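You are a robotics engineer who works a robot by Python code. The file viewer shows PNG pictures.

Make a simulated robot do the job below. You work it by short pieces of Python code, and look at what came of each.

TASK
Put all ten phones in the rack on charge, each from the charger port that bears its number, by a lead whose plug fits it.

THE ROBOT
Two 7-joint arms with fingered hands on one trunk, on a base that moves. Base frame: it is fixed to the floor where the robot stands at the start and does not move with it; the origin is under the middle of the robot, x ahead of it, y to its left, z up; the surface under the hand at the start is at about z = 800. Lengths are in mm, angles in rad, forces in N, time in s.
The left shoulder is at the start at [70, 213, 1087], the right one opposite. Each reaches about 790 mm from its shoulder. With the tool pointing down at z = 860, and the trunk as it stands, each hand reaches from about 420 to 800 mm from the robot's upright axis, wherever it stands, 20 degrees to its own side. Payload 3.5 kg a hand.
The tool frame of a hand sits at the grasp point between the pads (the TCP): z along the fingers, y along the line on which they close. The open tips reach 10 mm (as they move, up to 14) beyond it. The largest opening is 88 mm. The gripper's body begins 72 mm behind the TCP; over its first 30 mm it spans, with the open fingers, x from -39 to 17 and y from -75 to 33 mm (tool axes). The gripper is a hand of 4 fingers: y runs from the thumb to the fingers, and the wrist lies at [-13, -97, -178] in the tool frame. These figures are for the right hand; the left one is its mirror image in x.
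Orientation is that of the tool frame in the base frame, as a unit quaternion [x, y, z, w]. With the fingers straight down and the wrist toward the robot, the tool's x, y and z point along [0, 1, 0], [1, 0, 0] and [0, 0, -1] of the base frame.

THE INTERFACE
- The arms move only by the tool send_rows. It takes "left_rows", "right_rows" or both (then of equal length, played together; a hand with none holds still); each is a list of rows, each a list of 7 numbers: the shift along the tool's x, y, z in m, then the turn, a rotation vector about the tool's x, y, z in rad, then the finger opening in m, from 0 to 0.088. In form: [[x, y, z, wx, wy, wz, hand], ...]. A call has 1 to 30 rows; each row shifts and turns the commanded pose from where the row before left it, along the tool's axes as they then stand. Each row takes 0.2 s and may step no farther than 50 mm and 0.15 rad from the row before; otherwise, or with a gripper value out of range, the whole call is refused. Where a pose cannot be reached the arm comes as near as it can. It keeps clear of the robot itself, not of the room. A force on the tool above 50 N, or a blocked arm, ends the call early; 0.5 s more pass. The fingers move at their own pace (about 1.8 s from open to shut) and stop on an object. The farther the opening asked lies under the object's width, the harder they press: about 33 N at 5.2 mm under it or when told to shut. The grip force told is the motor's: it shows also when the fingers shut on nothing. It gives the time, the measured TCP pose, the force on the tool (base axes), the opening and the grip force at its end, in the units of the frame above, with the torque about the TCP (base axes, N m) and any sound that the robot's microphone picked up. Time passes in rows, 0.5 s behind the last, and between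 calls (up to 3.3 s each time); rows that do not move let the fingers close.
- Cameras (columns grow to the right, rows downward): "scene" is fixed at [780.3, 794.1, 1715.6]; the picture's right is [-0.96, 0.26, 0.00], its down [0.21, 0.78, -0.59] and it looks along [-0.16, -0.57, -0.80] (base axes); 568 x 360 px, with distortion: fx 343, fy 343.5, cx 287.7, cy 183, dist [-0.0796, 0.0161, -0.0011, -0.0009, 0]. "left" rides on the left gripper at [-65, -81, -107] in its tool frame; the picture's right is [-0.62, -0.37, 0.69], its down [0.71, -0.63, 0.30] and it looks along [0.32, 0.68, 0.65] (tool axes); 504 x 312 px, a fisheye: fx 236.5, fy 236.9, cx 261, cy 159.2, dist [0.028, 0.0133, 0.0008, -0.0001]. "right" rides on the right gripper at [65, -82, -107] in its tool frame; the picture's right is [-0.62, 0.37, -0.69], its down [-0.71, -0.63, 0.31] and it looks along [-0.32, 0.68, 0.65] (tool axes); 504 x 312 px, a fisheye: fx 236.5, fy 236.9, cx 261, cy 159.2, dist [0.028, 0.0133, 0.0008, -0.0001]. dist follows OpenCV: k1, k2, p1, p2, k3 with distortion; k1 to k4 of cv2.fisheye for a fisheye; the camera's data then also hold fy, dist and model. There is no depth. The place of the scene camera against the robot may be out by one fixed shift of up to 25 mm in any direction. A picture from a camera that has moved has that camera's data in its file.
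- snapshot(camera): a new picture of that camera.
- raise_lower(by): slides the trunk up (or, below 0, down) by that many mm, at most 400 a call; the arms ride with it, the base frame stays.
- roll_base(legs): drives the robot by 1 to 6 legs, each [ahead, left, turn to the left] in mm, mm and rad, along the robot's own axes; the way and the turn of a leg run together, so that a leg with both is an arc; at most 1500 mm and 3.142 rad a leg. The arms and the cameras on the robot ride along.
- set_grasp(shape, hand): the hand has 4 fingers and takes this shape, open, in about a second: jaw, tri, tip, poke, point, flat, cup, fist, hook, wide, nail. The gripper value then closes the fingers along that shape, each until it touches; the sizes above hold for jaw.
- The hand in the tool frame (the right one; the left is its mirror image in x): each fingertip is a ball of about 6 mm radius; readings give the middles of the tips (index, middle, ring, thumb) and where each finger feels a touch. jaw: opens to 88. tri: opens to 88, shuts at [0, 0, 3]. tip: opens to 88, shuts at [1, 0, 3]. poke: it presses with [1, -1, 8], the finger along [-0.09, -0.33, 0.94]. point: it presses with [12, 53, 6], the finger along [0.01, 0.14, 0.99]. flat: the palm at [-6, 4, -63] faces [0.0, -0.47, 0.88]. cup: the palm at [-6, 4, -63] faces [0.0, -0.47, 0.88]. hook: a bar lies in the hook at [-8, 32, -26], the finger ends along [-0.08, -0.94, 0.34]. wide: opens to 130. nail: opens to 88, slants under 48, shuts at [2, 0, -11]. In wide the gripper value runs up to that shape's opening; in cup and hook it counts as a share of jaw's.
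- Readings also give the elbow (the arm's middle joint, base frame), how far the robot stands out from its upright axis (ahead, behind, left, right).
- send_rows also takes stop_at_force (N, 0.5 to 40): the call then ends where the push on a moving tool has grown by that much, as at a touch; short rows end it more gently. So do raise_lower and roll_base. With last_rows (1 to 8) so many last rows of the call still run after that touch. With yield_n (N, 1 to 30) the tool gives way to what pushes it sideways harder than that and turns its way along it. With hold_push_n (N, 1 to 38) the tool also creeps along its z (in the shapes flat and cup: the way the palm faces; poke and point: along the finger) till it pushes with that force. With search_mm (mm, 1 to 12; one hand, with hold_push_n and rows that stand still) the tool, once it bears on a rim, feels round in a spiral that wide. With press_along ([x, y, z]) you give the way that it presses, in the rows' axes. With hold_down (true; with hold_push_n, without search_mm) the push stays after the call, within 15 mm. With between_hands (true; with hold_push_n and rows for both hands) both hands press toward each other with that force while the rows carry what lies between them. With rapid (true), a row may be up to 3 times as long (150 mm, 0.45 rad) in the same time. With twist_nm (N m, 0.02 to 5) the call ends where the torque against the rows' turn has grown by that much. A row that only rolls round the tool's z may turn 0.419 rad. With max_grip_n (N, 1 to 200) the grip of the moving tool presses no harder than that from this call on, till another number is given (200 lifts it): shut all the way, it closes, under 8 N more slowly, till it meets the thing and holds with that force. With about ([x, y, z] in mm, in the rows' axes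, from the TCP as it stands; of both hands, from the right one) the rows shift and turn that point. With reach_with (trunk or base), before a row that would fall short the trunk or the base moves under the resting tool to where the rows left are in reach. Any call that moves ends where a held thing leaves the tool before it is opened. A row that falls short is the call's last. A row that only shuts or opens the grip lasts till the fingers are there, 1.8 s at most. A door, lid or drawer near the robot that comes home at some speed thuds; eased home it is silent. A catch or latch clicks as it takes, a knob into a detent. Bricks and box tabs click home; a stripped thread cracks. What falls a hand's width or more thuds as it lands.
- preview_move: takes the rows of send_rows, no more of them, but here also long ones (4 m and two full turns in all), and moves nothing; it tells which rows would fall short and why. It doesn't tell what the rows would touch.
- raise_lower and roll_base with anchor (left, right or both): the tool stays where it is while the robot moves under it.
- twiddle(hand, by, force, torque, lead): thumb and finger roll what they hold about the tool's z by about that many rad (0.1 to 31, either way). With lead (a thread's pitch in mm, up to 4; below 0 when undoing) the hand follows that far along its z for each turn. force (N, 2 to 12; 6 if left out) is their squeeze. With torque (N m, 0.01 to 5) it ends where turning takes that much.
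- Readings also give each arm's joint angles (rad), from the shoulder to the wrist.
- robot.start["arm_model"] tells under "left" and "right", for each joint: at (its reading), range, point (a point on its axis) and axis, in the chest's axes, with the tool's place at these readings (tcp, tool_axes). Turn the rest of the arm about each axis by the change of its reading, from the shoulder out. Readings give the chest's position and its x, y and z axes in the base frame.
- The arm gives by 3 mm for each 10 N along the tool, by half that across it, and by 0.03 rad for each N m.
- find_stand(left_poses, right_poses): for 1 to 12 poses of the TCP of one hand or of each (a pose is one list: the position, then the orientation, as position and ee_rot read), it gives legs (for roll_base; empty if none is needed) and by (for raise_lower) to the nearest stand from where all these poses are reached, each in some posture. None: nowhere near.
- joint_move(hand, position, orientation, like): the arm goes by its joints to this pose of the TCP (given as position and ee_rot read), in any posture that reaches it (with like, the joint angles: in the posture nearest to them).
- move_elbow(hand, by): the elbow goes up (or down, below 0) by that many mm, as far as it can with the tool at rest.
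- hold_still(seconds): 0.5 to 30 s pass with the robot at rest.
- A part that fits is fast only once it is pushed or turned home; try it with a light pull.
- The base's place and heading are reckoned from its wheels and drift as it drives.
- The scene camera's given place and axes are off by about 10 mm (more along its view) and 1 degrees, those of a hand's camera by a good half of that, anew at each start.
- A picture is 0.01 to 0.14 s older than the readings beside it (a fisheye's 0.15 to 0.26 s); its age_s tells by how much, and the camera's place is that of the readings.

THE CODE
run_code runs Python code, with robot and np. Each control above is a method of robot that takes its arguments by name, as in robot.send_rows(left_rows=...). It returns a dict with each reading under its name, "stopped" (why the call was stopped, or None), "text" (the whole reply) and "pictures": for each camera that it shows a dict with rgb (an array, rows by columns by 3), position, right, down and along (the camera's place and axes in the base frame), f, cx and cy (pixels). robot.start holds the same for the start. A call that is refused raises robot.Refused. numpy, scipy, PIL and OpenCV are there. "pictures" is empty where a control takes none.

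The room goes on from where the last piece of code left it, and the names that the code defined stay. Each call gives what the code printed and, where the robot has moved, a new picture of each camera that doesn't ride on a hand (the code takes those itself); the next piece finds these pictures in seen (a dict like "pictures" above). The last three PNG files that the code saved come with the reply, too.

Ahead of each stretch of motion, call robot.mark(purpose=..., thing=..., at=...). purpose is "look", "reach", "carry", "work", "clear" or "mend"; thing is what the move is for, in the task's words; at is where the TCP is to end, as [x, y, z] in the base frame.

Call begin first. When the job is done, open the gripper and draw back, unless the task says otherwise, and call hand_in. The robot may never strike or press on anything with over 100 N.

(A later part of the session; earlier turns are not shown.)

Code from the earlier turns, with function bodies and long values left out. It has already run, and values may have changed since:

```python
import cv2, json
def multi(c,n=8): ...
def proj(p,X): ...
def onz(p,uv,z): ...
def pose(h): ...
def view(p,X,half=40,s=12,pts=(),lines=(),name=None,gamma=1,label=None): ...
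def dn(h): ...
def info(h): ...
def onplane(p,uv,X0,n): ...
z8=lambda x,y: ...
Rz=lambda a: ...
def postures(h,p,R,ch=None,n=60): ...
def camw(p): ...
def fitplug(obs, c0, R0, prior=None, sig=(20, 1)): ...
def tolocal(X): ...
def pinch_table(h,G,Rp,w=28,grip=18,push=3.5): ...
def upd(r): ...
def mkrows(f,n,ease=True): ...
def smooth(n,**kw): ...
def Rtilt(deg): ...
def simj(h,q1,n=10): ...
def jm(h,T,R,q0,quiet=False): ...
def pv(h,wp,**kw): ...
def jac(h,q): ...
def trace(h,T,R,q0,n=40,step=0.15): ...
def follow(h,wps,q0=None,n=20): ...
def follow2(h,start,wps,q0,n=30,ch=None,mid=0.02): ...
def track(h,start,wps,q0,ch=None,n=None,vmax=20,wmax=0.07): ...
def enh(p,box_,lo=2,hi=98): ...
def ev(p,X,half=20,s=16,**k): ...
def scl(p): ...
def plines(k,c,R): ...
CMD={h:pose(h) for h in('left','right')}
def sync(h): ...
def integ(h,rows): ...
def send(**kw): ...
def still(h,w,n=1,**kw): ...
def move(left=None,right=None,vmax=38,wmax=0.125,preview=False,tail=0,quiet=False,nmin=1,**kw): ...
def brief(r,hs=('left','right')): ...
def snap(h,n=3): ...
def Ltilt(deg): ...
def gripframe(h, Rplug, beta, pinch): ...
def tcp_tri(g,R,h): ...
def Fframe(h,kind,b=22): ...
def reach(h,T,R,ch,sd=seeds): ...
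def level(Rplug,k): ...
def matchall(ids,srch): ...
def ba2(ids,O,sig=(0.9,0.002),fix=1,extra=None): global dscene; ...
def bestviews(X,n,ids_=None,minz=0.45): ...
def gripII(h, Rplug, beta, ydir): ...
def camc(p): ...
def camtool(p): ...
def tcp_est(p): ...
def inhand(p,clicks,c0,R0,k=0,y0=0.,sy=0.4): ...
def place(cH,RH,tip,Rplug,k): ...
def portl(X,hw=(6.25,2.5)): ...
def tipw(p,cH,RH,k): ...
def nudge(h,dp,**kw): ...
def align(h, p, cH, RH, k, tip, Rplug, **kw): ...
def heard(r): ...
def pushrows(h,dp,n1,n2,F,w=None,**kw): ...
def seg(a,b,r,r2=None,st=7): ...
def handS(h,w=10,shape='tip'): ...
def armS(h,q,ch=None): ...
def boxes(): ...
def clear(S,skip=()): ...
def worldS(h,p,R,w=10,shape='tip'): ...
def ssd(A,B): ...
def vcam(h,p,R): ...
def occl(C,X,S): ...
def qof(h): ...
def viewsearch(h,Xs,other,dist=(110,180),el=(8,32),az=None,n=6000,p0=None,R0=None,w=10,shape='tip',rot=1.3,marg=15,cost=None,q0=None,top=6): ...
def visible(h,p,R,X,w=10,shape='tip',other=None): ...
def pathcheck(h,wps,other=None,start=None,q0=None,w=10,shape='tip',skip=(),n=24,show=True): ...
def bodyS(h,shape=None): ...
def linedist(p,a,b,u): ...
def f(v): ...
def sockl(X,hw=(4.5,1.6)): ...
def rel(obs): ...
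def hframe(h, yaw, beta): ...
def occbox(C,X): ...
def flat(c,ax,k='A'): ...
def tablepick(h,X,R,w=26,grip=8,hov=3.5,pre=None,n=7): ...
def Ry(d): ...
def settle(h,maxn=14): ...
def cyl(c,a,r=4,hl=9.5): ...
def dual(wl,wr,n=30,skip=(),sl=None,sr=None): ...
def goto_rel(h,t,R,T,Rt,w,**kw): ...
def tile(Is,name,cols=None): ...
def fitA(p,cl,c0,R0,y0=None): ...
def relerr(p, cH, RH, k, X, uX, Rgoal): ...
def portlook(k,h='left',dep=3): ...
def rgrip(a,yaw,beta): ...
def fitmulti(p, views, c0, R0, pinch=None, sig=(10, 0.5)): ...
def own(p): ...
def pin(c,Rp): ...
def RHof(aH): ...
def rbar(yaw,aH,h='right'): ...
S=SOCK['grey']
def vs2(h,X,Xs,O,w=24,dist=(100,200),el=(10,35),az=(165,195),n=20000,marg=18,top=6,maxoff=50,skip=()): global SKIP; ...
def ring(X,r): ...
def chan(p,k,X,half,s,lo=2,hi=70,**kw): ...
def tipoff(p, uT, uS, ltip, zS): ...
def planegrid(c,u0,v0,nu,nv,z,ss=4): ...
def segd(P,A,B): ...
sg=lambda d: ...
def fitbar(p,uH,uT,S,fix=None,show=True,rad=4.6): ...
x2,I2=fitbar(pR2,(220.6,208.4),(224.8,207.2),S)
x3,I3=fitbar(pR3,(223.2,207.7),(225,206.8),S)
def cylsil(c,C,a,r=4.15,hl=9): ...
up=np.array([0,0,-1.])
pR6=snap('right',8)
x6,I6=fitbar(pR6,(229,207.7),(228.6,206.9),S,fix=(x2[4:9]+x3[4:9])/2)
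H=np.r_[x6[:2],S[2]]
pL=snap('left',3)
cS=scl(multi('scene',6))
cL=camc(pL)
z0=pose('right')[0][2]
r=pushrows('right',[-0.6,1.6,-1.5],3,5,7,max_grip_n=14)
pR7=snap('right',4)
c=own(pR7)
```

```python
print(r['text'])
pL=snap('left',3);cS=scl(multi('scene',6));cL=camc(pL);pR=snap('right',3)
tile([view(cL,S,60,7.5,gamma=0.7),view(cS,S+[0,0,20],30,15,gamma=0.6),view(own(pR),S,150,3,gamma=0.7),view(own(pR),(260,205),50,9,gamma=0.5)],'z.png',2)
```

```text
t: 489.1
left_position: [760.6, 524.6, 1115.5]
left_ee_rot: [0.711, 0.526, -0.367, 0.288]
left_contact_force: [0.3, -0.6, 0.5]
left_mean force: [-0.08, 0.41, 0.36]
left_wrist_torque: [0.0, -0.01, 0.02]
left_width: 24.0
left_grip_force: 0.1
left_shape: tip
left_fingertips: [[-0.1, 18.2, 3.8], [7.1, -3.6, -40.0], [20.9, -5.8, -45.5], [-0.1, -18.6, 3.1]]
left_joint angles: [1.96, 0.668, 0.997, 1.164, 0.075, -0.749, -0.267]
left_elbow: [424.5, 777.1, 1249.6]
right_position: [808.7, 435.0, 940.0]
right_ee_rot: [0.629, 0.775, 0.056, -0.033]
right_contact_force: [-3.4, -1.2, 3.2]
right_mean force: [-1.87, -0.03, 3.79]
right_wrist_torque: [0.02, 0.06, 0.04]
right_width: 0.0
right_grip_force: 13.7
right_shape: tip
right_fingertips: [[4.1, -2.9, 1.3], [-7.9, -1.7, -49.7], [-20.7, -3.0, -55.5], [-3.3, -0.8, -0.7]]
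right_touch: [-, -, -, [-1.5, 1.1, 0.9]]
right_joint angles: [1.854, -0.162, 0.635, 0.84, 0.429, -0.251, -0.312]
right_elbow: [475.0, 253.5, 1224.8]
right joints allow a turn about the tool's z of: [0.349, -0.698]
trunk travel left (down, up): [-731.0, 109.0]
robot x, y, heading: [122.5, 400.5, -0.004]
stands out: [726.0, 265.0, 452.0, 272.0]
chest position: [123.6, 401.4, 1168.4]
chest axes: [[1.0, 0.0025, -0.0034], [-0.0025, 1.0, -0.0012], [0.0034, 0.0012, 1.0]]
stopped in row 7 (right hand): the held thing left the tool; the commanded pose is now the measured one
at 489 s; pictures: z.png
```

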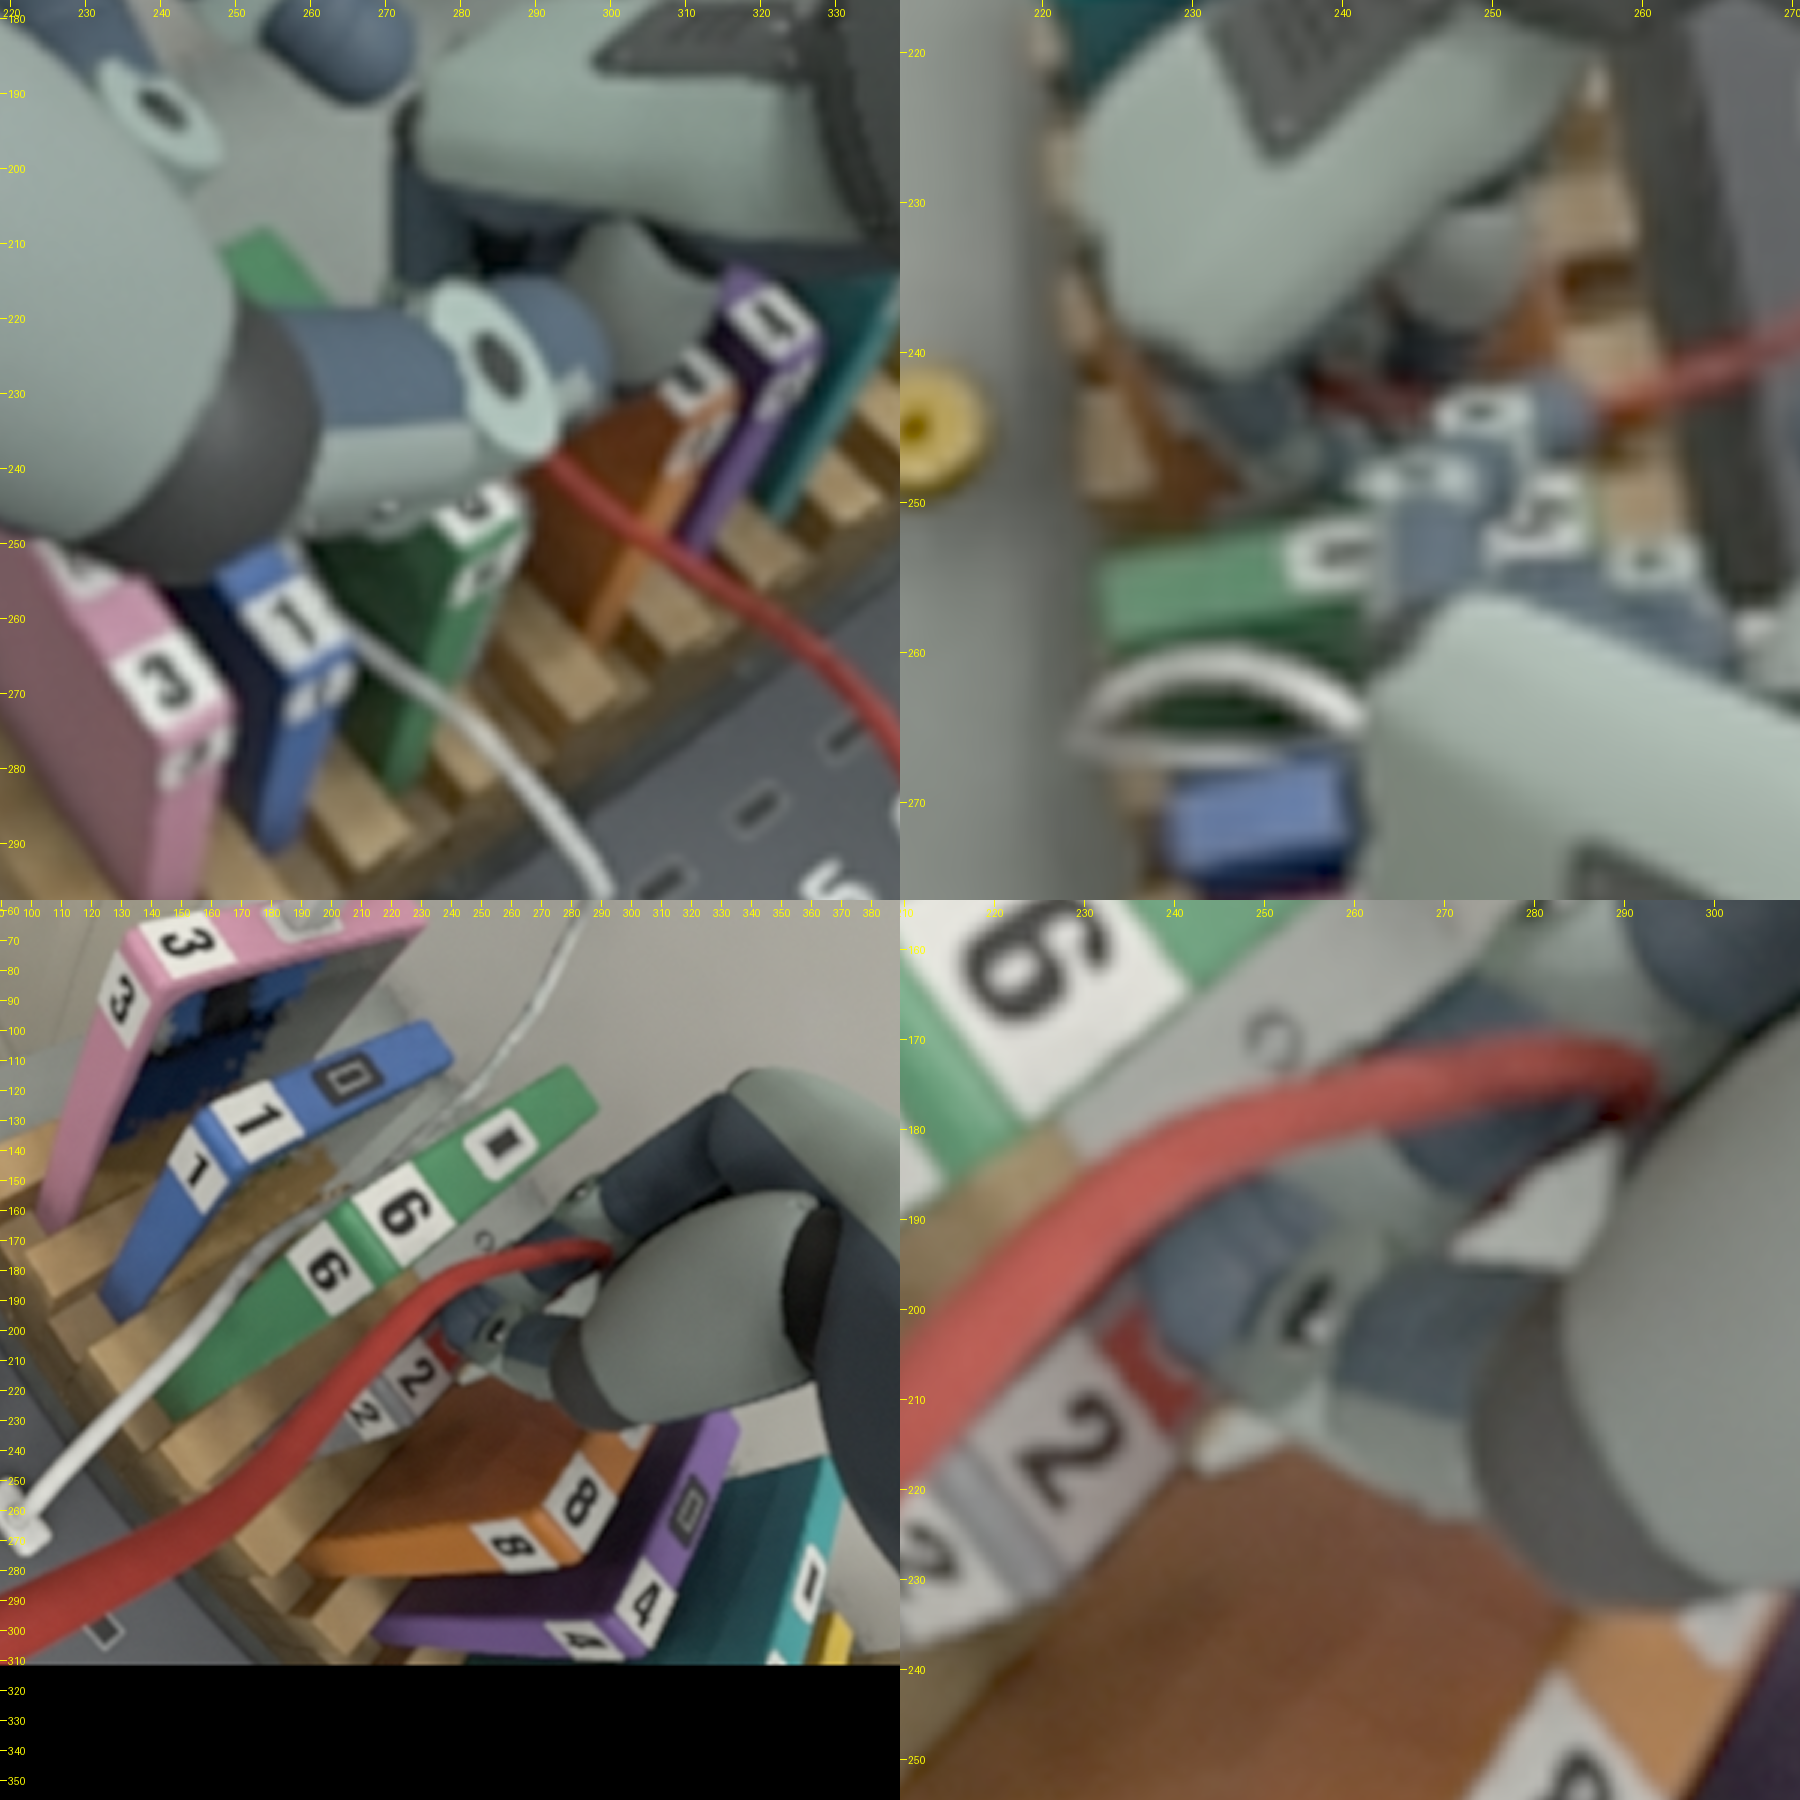

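```python
robot.mark(purpose='mend',thing='barrel plug for phone 2',at=list(map(float,CMD['right'][0]+[0,0,3])))
p0,R0=CMD['right'];r=move(right=(p0+[0.5,-1,3],R0,12),nmin=3,tail=1,max_grip_n=8);info('right')
pR=snap('right',6);c=own(pR)
tile([view(c,(250,200),32,14,gamma=0.45),view(c,S,150,3,gamma=0.7)],'z.png',2)
```

```text
t 490.5 stopped=None
 right p=[812.4, 431.5, 943.9] F=[-0.5, -0.2, -0.3] w=12.2 g=0.0 q=[ 1.86 -0.16  0.64  0.84  0.43 -0.25 -0.31]
  err right [ 3.2 -2.5  0.9] [ 0.   0.  -0.1]
  tips [[0.0, 14.3, 4.6], [0.2, -11.7, 3.1]] mid [813.7 432.4 940.2] touch None
at 491 s; pictures: scene, z.png
```

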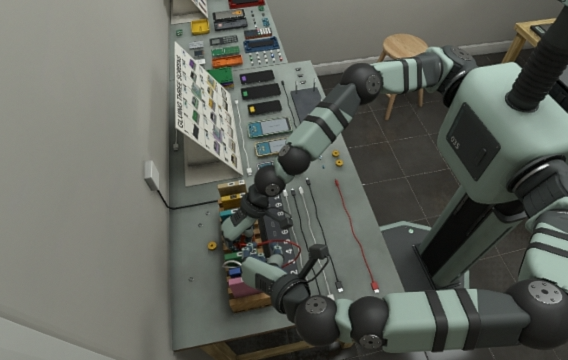

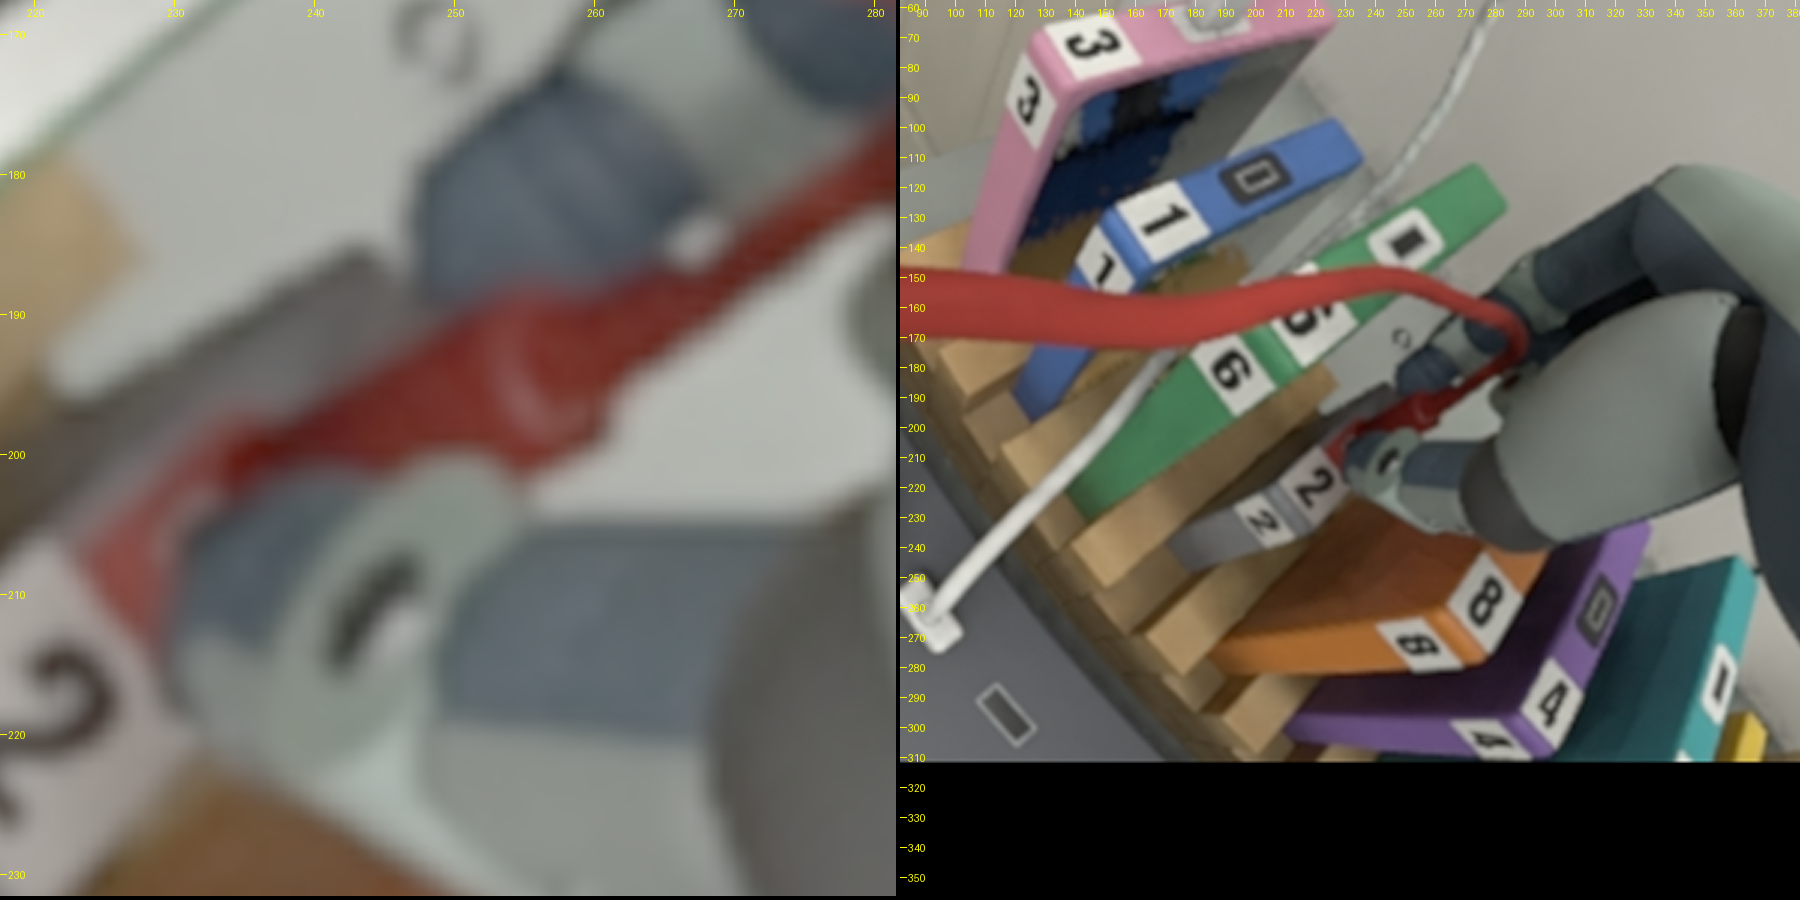

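```python
t,R=tcp_est(pR);print(t)
# patch corner reference: compare with the earlier frame to carry the hole's pixel over
def shiftof(pa,pb,uv,half=7,guess=(0,0)):
    ga=np.asarray(pa['rgb'],np.float32).mean(2);gb=np.asarray(pb['rgb'],np.float32).mean(2)
    A=cv2.getRectSubPix(ga,(2*half+1,2*half+1),(float(uv[0]),float(uv[1])));A=(A-A.mean())/A.std()
    def f(d):
        B_=cv2.getRectSubPix(gb,(2*half+1,2*half+1),(float(uv[0]+d[0]),float(uv[1]+d[1])));return float((((B_-B_.mean())/B_.std()-A)**2).mean())
    best=min(((f((a_,b_)),a_,b_) for a_ in np.arange(-6,6.1,.5)+guess[0] for b_ in np.arange(-6,6.1,.5)+guess[1]))
    best=min(((f((best[1]+a_,best[2]+b_)),best[1]+a_,best[2]+b_) for a_ in np.arange(-.5,.51,.1) for b_ in np.arange(-.5,.51,.1)))
    return np.array(best[1:]),best[0]
d,q=shiftof(pR6,pR,(214,218));print(d,q)
uH=proj(own(pR6),np.r_[x6[:2],S[2]])+d;H=onz(c,uH,S[2]);print(uH,H)
tile([view(c,(246,199),20,22,gamma=0.45,lines=cylsil(c,H+[0,0,9+g_],up,r=4),label=str(g_)) for g_ in (3,5,7,9)],'z.png',2)
```

```text
[812.282 431.37  943.023]
[3.8 0.9] 0.03040703944861889
[232.499 207.323] [811.777 430.404 921.3  ]
at 491 s; pictures: z.png
```

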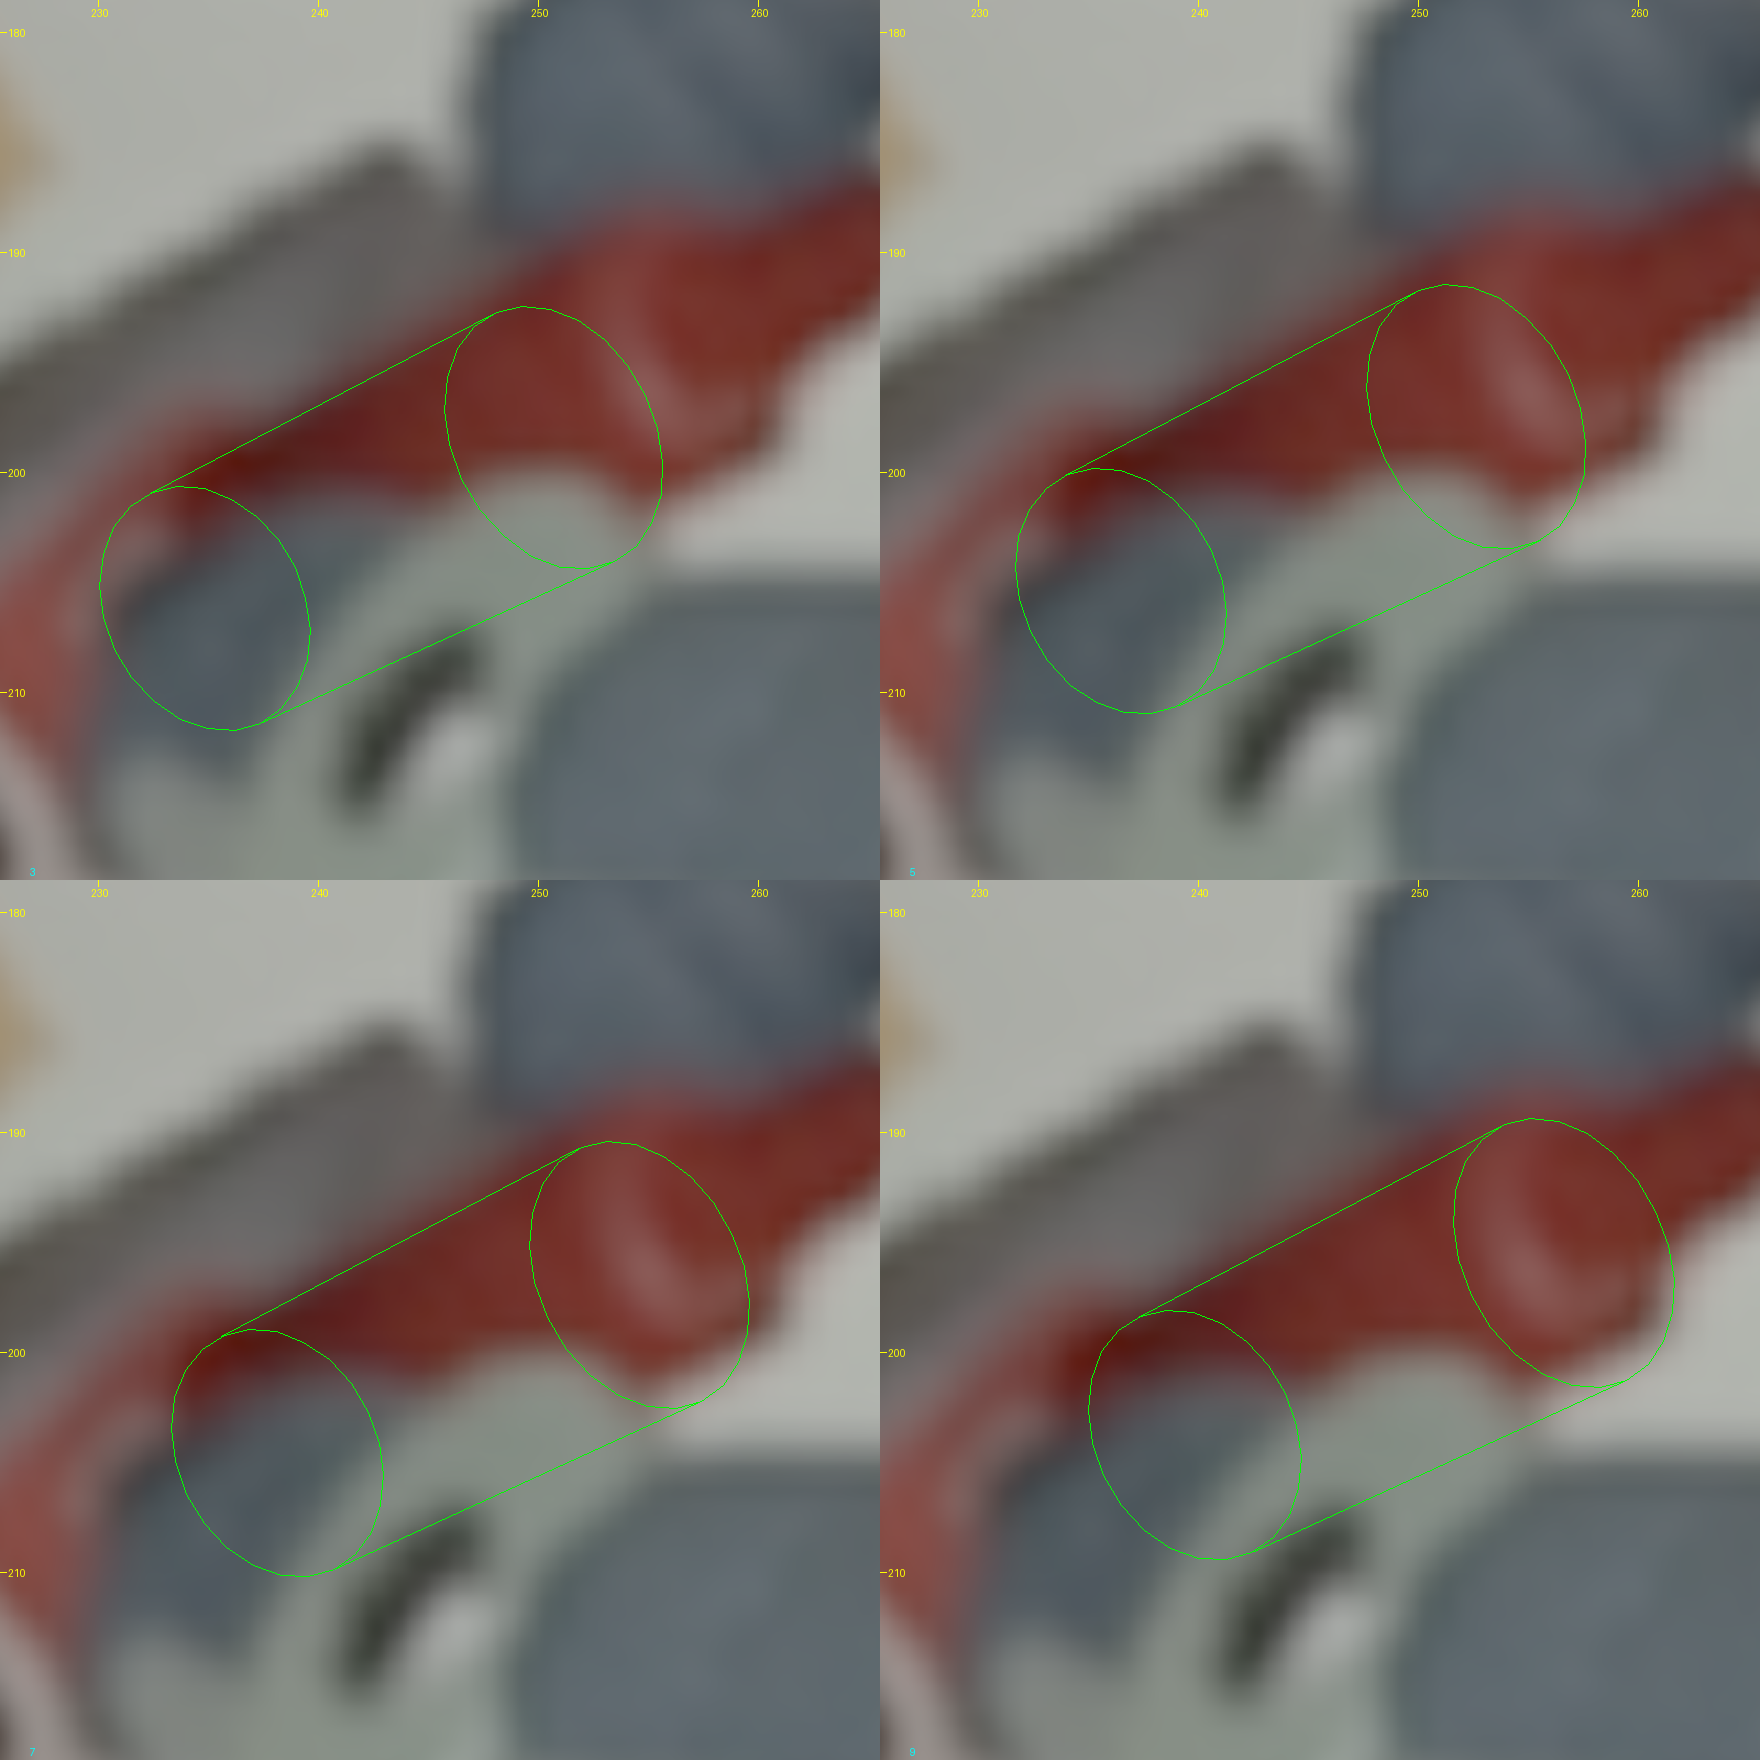

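```python
Bk=onz(c,(256.6,194.8),S[2]+27);print('back',Bk,'tool',R.T@(Bk-t))
Bk=0.5*Bk+0.5*(H+[0,0,27])
T=Bk+[0,0,6.5]-R@np.array([0.3,-0.3,3.0])
robot.mark(purpose='work',thing='barrel plug into phone 2',at=list(map(float,T)))
dp=T-t;print(dp)
r=move(right=(CMD['right'][0]+dp,CMD['right'][1],12),nmin=3,tail=1,quiet=True)
pR=snap('right',3);c=own(pR);t,R=tcp_est(pR);I=[view(c,(246,199),24,18,gamma=0.45,pts=[t+R@np.array([0.3,-0.3,3]),Bk+[0,0,6.5]])]
tile(I,'z.png');info('right')
```

```text
back [812.073 430.717 948.3  ] tool [ 0.057 -0.091 -5.32 ]
[-0.063 -1.429 14.728]
  tips [[0.7, 12.4, 4.1], [0.2, -11.7, 3.1]] mid [812.1 432.3 952.4] touch None
at 492 s; pictures: scene, z.png
```

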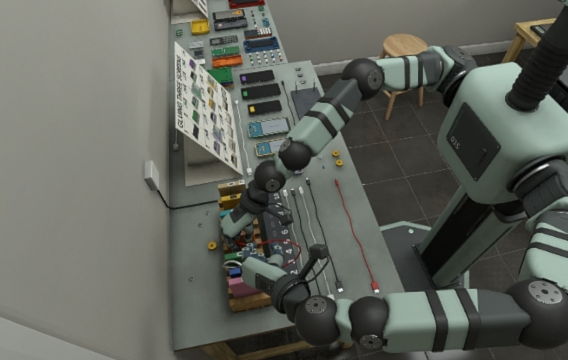

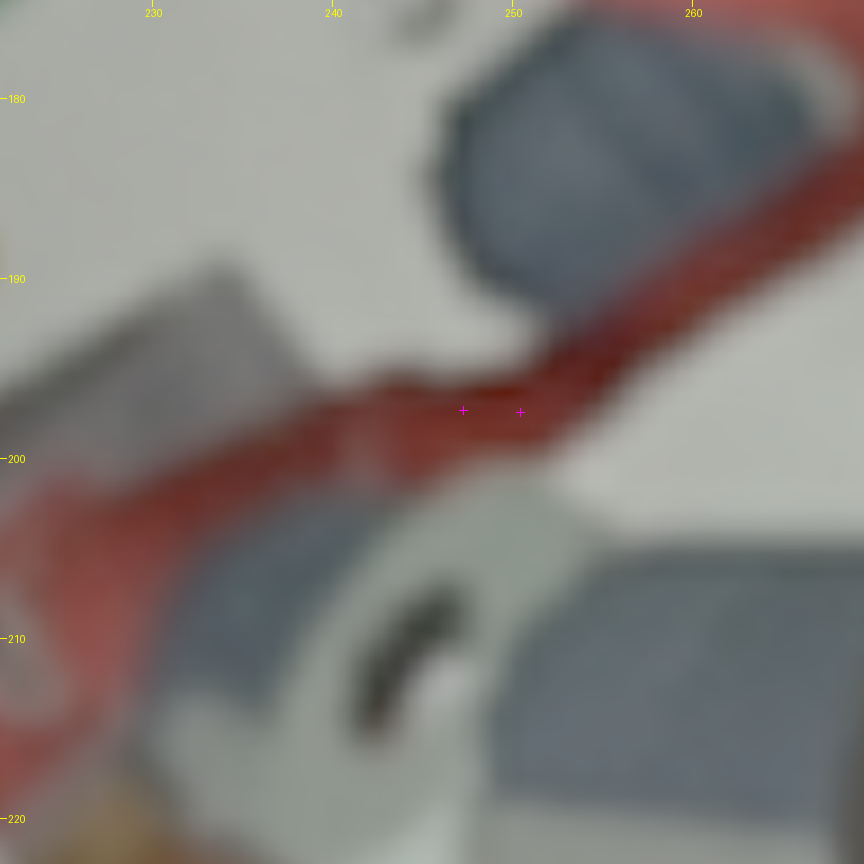

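```python
r=nudge('right',[0,-1.0,2.8],nmin=2,quiet=True)
r=still('right',0,1,max_grip_n=7);brief(r,['right']);info('right')
pR=snap('right',3);c=own(pR);t,R=tcp_est(pR)
tile([view(c,(240,202),24,18,gamma=0.45,pts=[t+R@np.array([0.3,-0.3,3]),Bk+[0,0,6.5],H])],'z.png')
```

```text
t 493.9 stopped=None
 right p=[811.7, 429.2, 960.8] F=[0.07, -0.34, 1.04] w=0.0 g=2.7 q=[ 1.9  -0.15  0.64  0.87  0.44 -0.27 -0.31]
   touch [[-0.9, 1.9, 7.1], None, None, [-0.9, -1.4, 6.8]]
  tips [[0.7, 5.0, 3.9], [0.3, -6.0, 4.5]] mid [811.2 430.1 956.7] touch [[-0.9, 1.9, 7.1], None, None, [-0.9, -1.4, 6.8]]
at 494 s; pictures: scene, z.png
```

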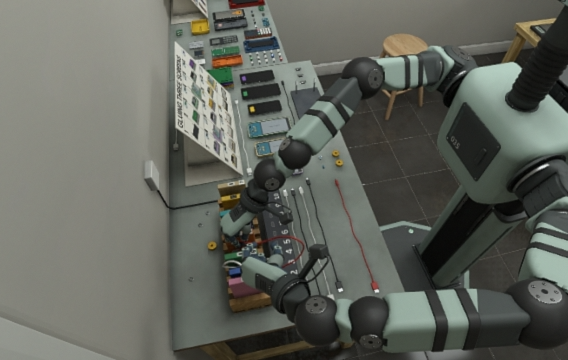

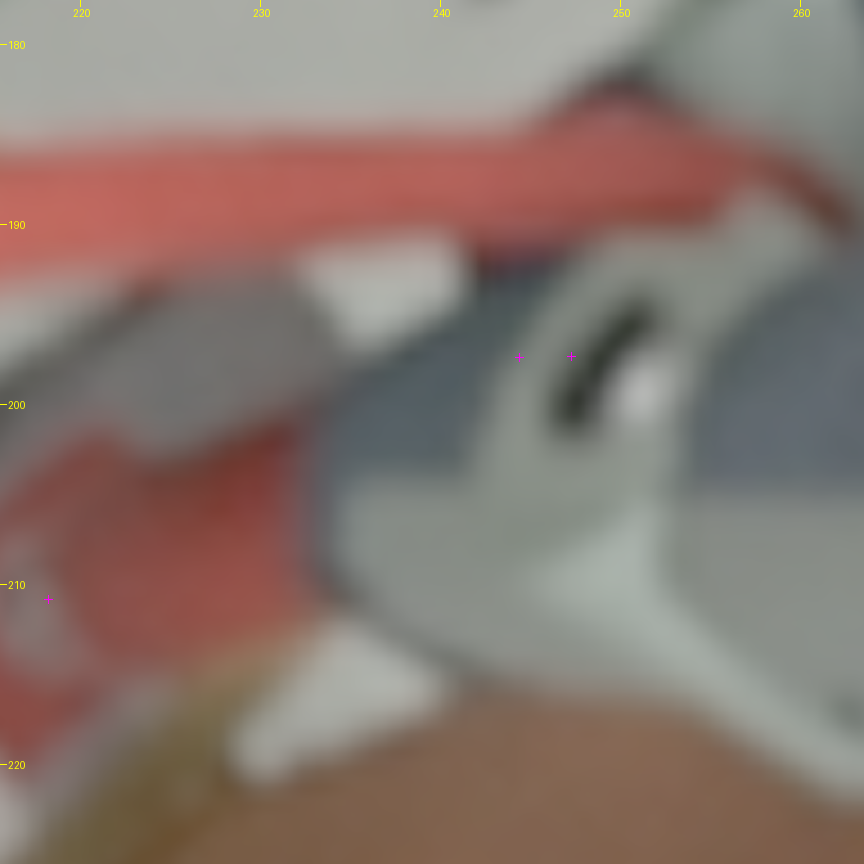

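```python
z0=pose('right')[0][2]
r=pushrows('right',[-0.8,0,-5],4,7,15,max_grip_n=9);info('right');print('sunk',z0-pose('right')[0][2])
pR=snap('right',3);c=own(pR);t,R=tcp_est(pR)
tile([view(c,(240,202),24,18,gamma=0.45,pts=[H])],'z.png')
```

```text
t 496.8 stopped=None
 right p=[809.0, 430.1, 936.1] F=[-3.33, 1.12, 6.96] w=0.0 g=8.8 q=[ 1.85 -0.15  0.63  0.85  0.41 -0.24 -0.31]
   touch [None, None, [-25.4, 13.7, -23.2], [-1.6, 1.4, 2.3]]
  tips [[3.3, -4.1, 1.4], [-2.7, -1.3, 2.8]] mid [806.4 430.1 933.9] touch [None, None, [-25.4, 13.7, -23.2], [-1.6, 1.4, 2.3]]
sunk 24.699999999999932
at 497 s; pictures: scene, z.png
```

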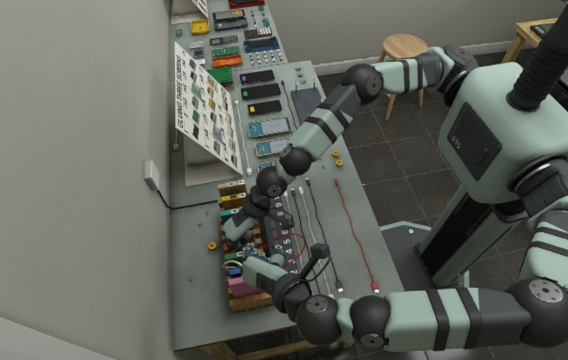

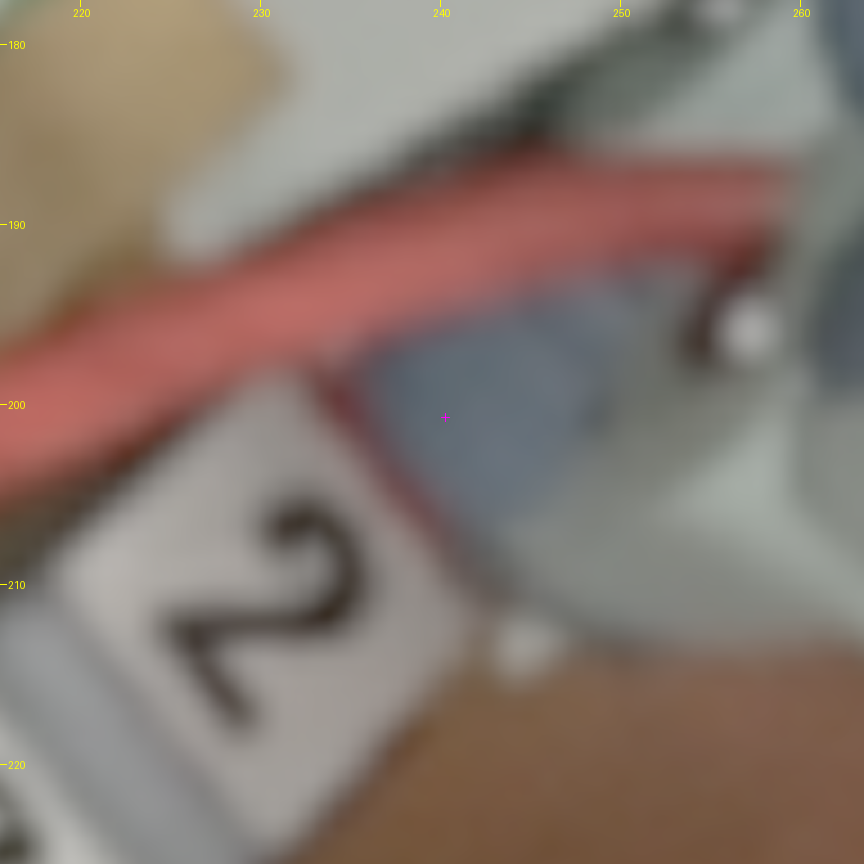

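```python
robot.mark(purpose='mend',thing='barrel plug for phone 2',at=[811.5,430,950])
p0,R0=CMD['right'];r=move(right=[(p0+[0,0,6],R0,13),(p0+[0,0,16],R0,16)],nmin=4,tail=1);sync('right');info('right')
pR=snap('right',6);c=own(pR)
tile([view(c,(244,200),26,17,gamma=0.45),view(c,S,150,3,gamma=0.7)],'z.png',2)
```

```text
t 498.4 stopped=None
 right p=[810.5, 429.2, 945.0] F=[0.1, -0.8, 0.7] w=22.3 g=0.1 q=[ 1.88 -0.15  0.63  0.87  0.42 -0.25 -0.31]
  err right [ 1.5 -0.9 -7.1] [-0.1  0.4  0. ]
  tips [[0.6, 17.9, 1.6], [-0.2, -13.5, 3.4]] mid [812.7 430.2 942.6] touch None
at 499 s; pictures: scene, z.png
```

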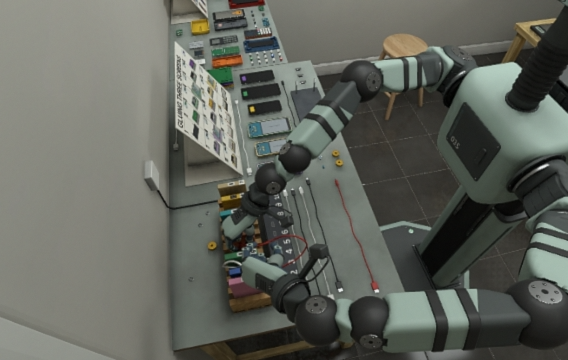

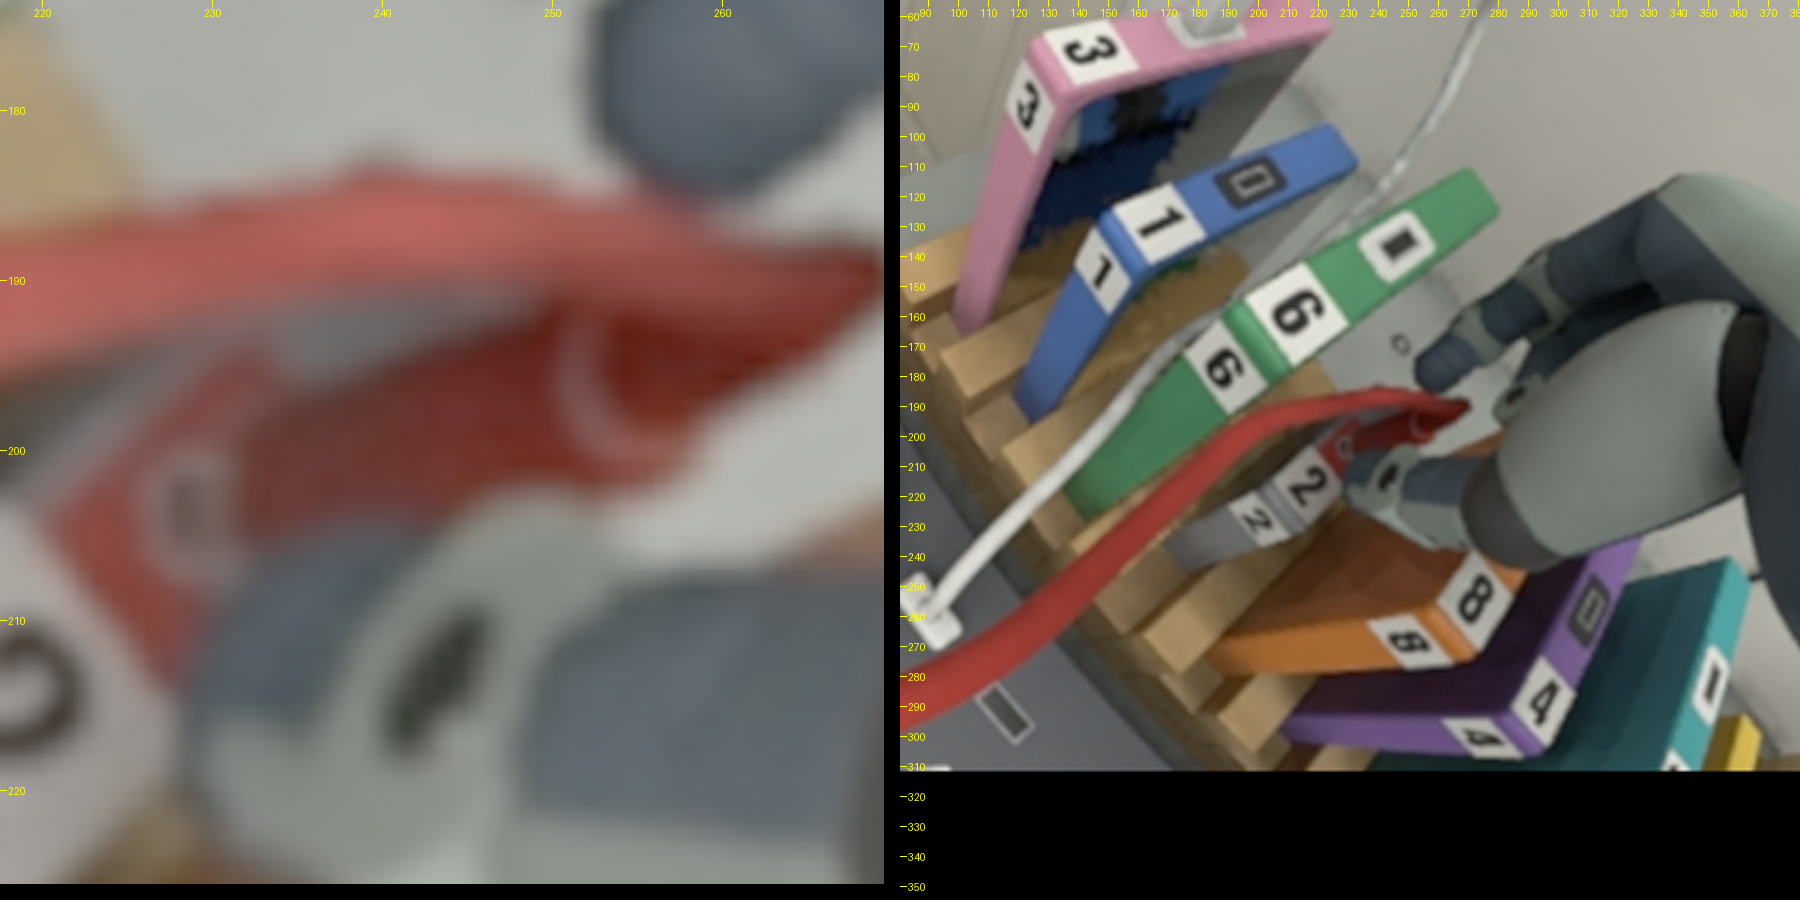

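```python
t,R=tcp_est(pR)
d,q=shiftof(pR6,pR,(214,218));uH=proj(own(pR6),np.r_[x6[:2],S[2]])+d;H=onz(c,uH,S[2]);Bk=onz(c,(254.5,196),S[2]+27);print(q,H,Bk,t)
Bm=0.5*Bk+0.5*(H+[0,0,27])
T=Bm+[0,0,8]-R@np.array([0.8,0,3.3]);dp=T-t;print(dp)
robot.mark(purpose='work',thing='barrel plug into phone 2',at=list(map(float,T)))
p0,R0=CMD['right'];r=move(right=[(p0+dp*[1,1,.9],R0,12),(p0+dp,R0,2)],nmin=5,tail=2,max_grip_n=20);info('right')
pR=snap('right',3);c=own(pR);t,R=tcp_est(pR)
tile([view(c,(238,202),26,17,gamma=0.45,pts=[t+R@np.array([0.5,0,3.3]),Bm,H])],'z.png')
```

```text
0.023284802213311195 [810.982 431.757 921.3  ] [809.786 429.299 948.3  ] [810.297 429.946 944.877]
[ 0.188 -0.619 14.597]
t 501.2 stopped=None
 right p=[810.0, 429.3, 959.3] F=[0.05, 0.09, -0.11] w=1.8 g=6.5 q=[ 1.91 -0.14  0.64  0.89  0.43 -0.26 -0.3 ]
  err right [-0.7  0.7 -0.3] [ 0.1 -0.1 -0. ]
  tips [[2.5, 4.4, 2.8], [0.6, -4.9, 1.9]] mid [809.5 431.1 957.1] touch None
at 501 s; pictures: scene, z.png
```

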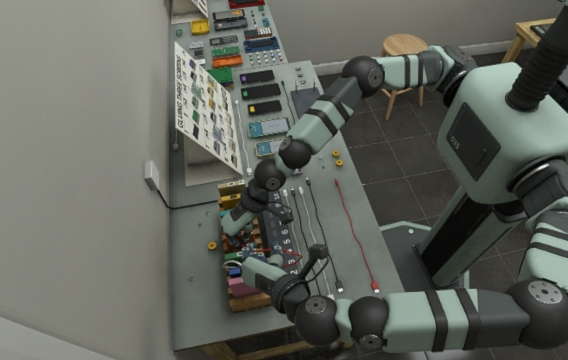

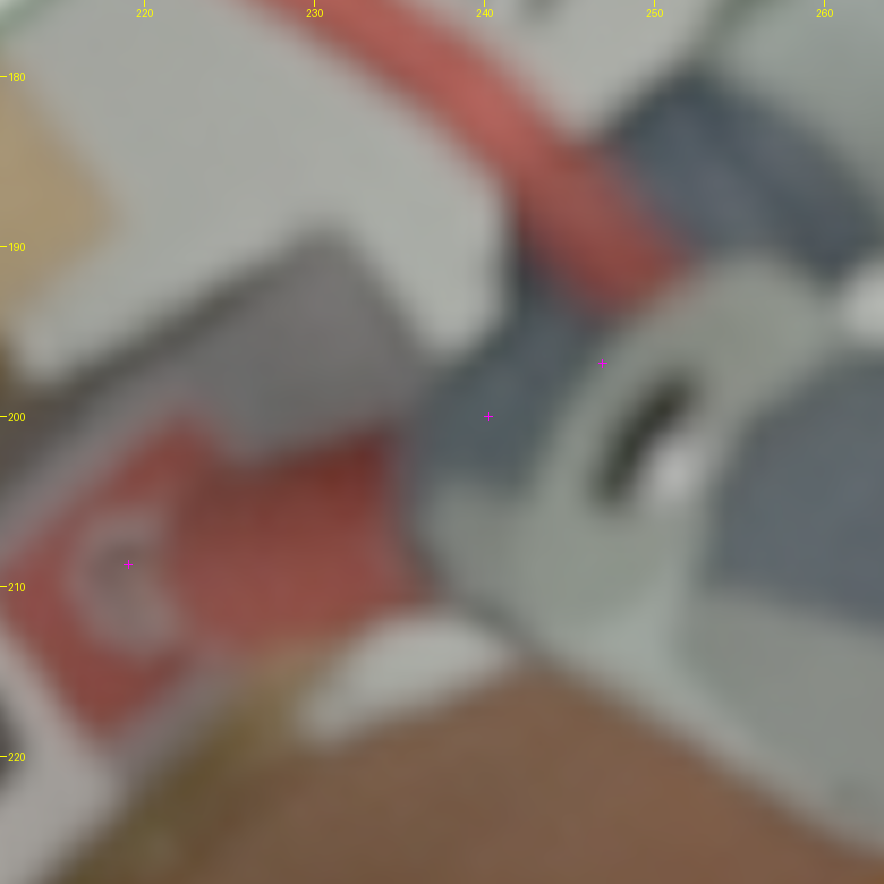

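```python
pR=snap('right',6);c=own(pR);cL=camc(snap('left',4));cS=scl(multi('scene',8))
tile([view(c,(235,190),55,8,gamma=0.5),view(c,S,150,3,gamma=0.7),view(cL,S+[0,0,30],40,11,gamma=0.6),view(cS,S+[0,0,30],25,18,gamma=0.55)],'z.png',2)
```

```text
at 501 s; pictures: z.png
```

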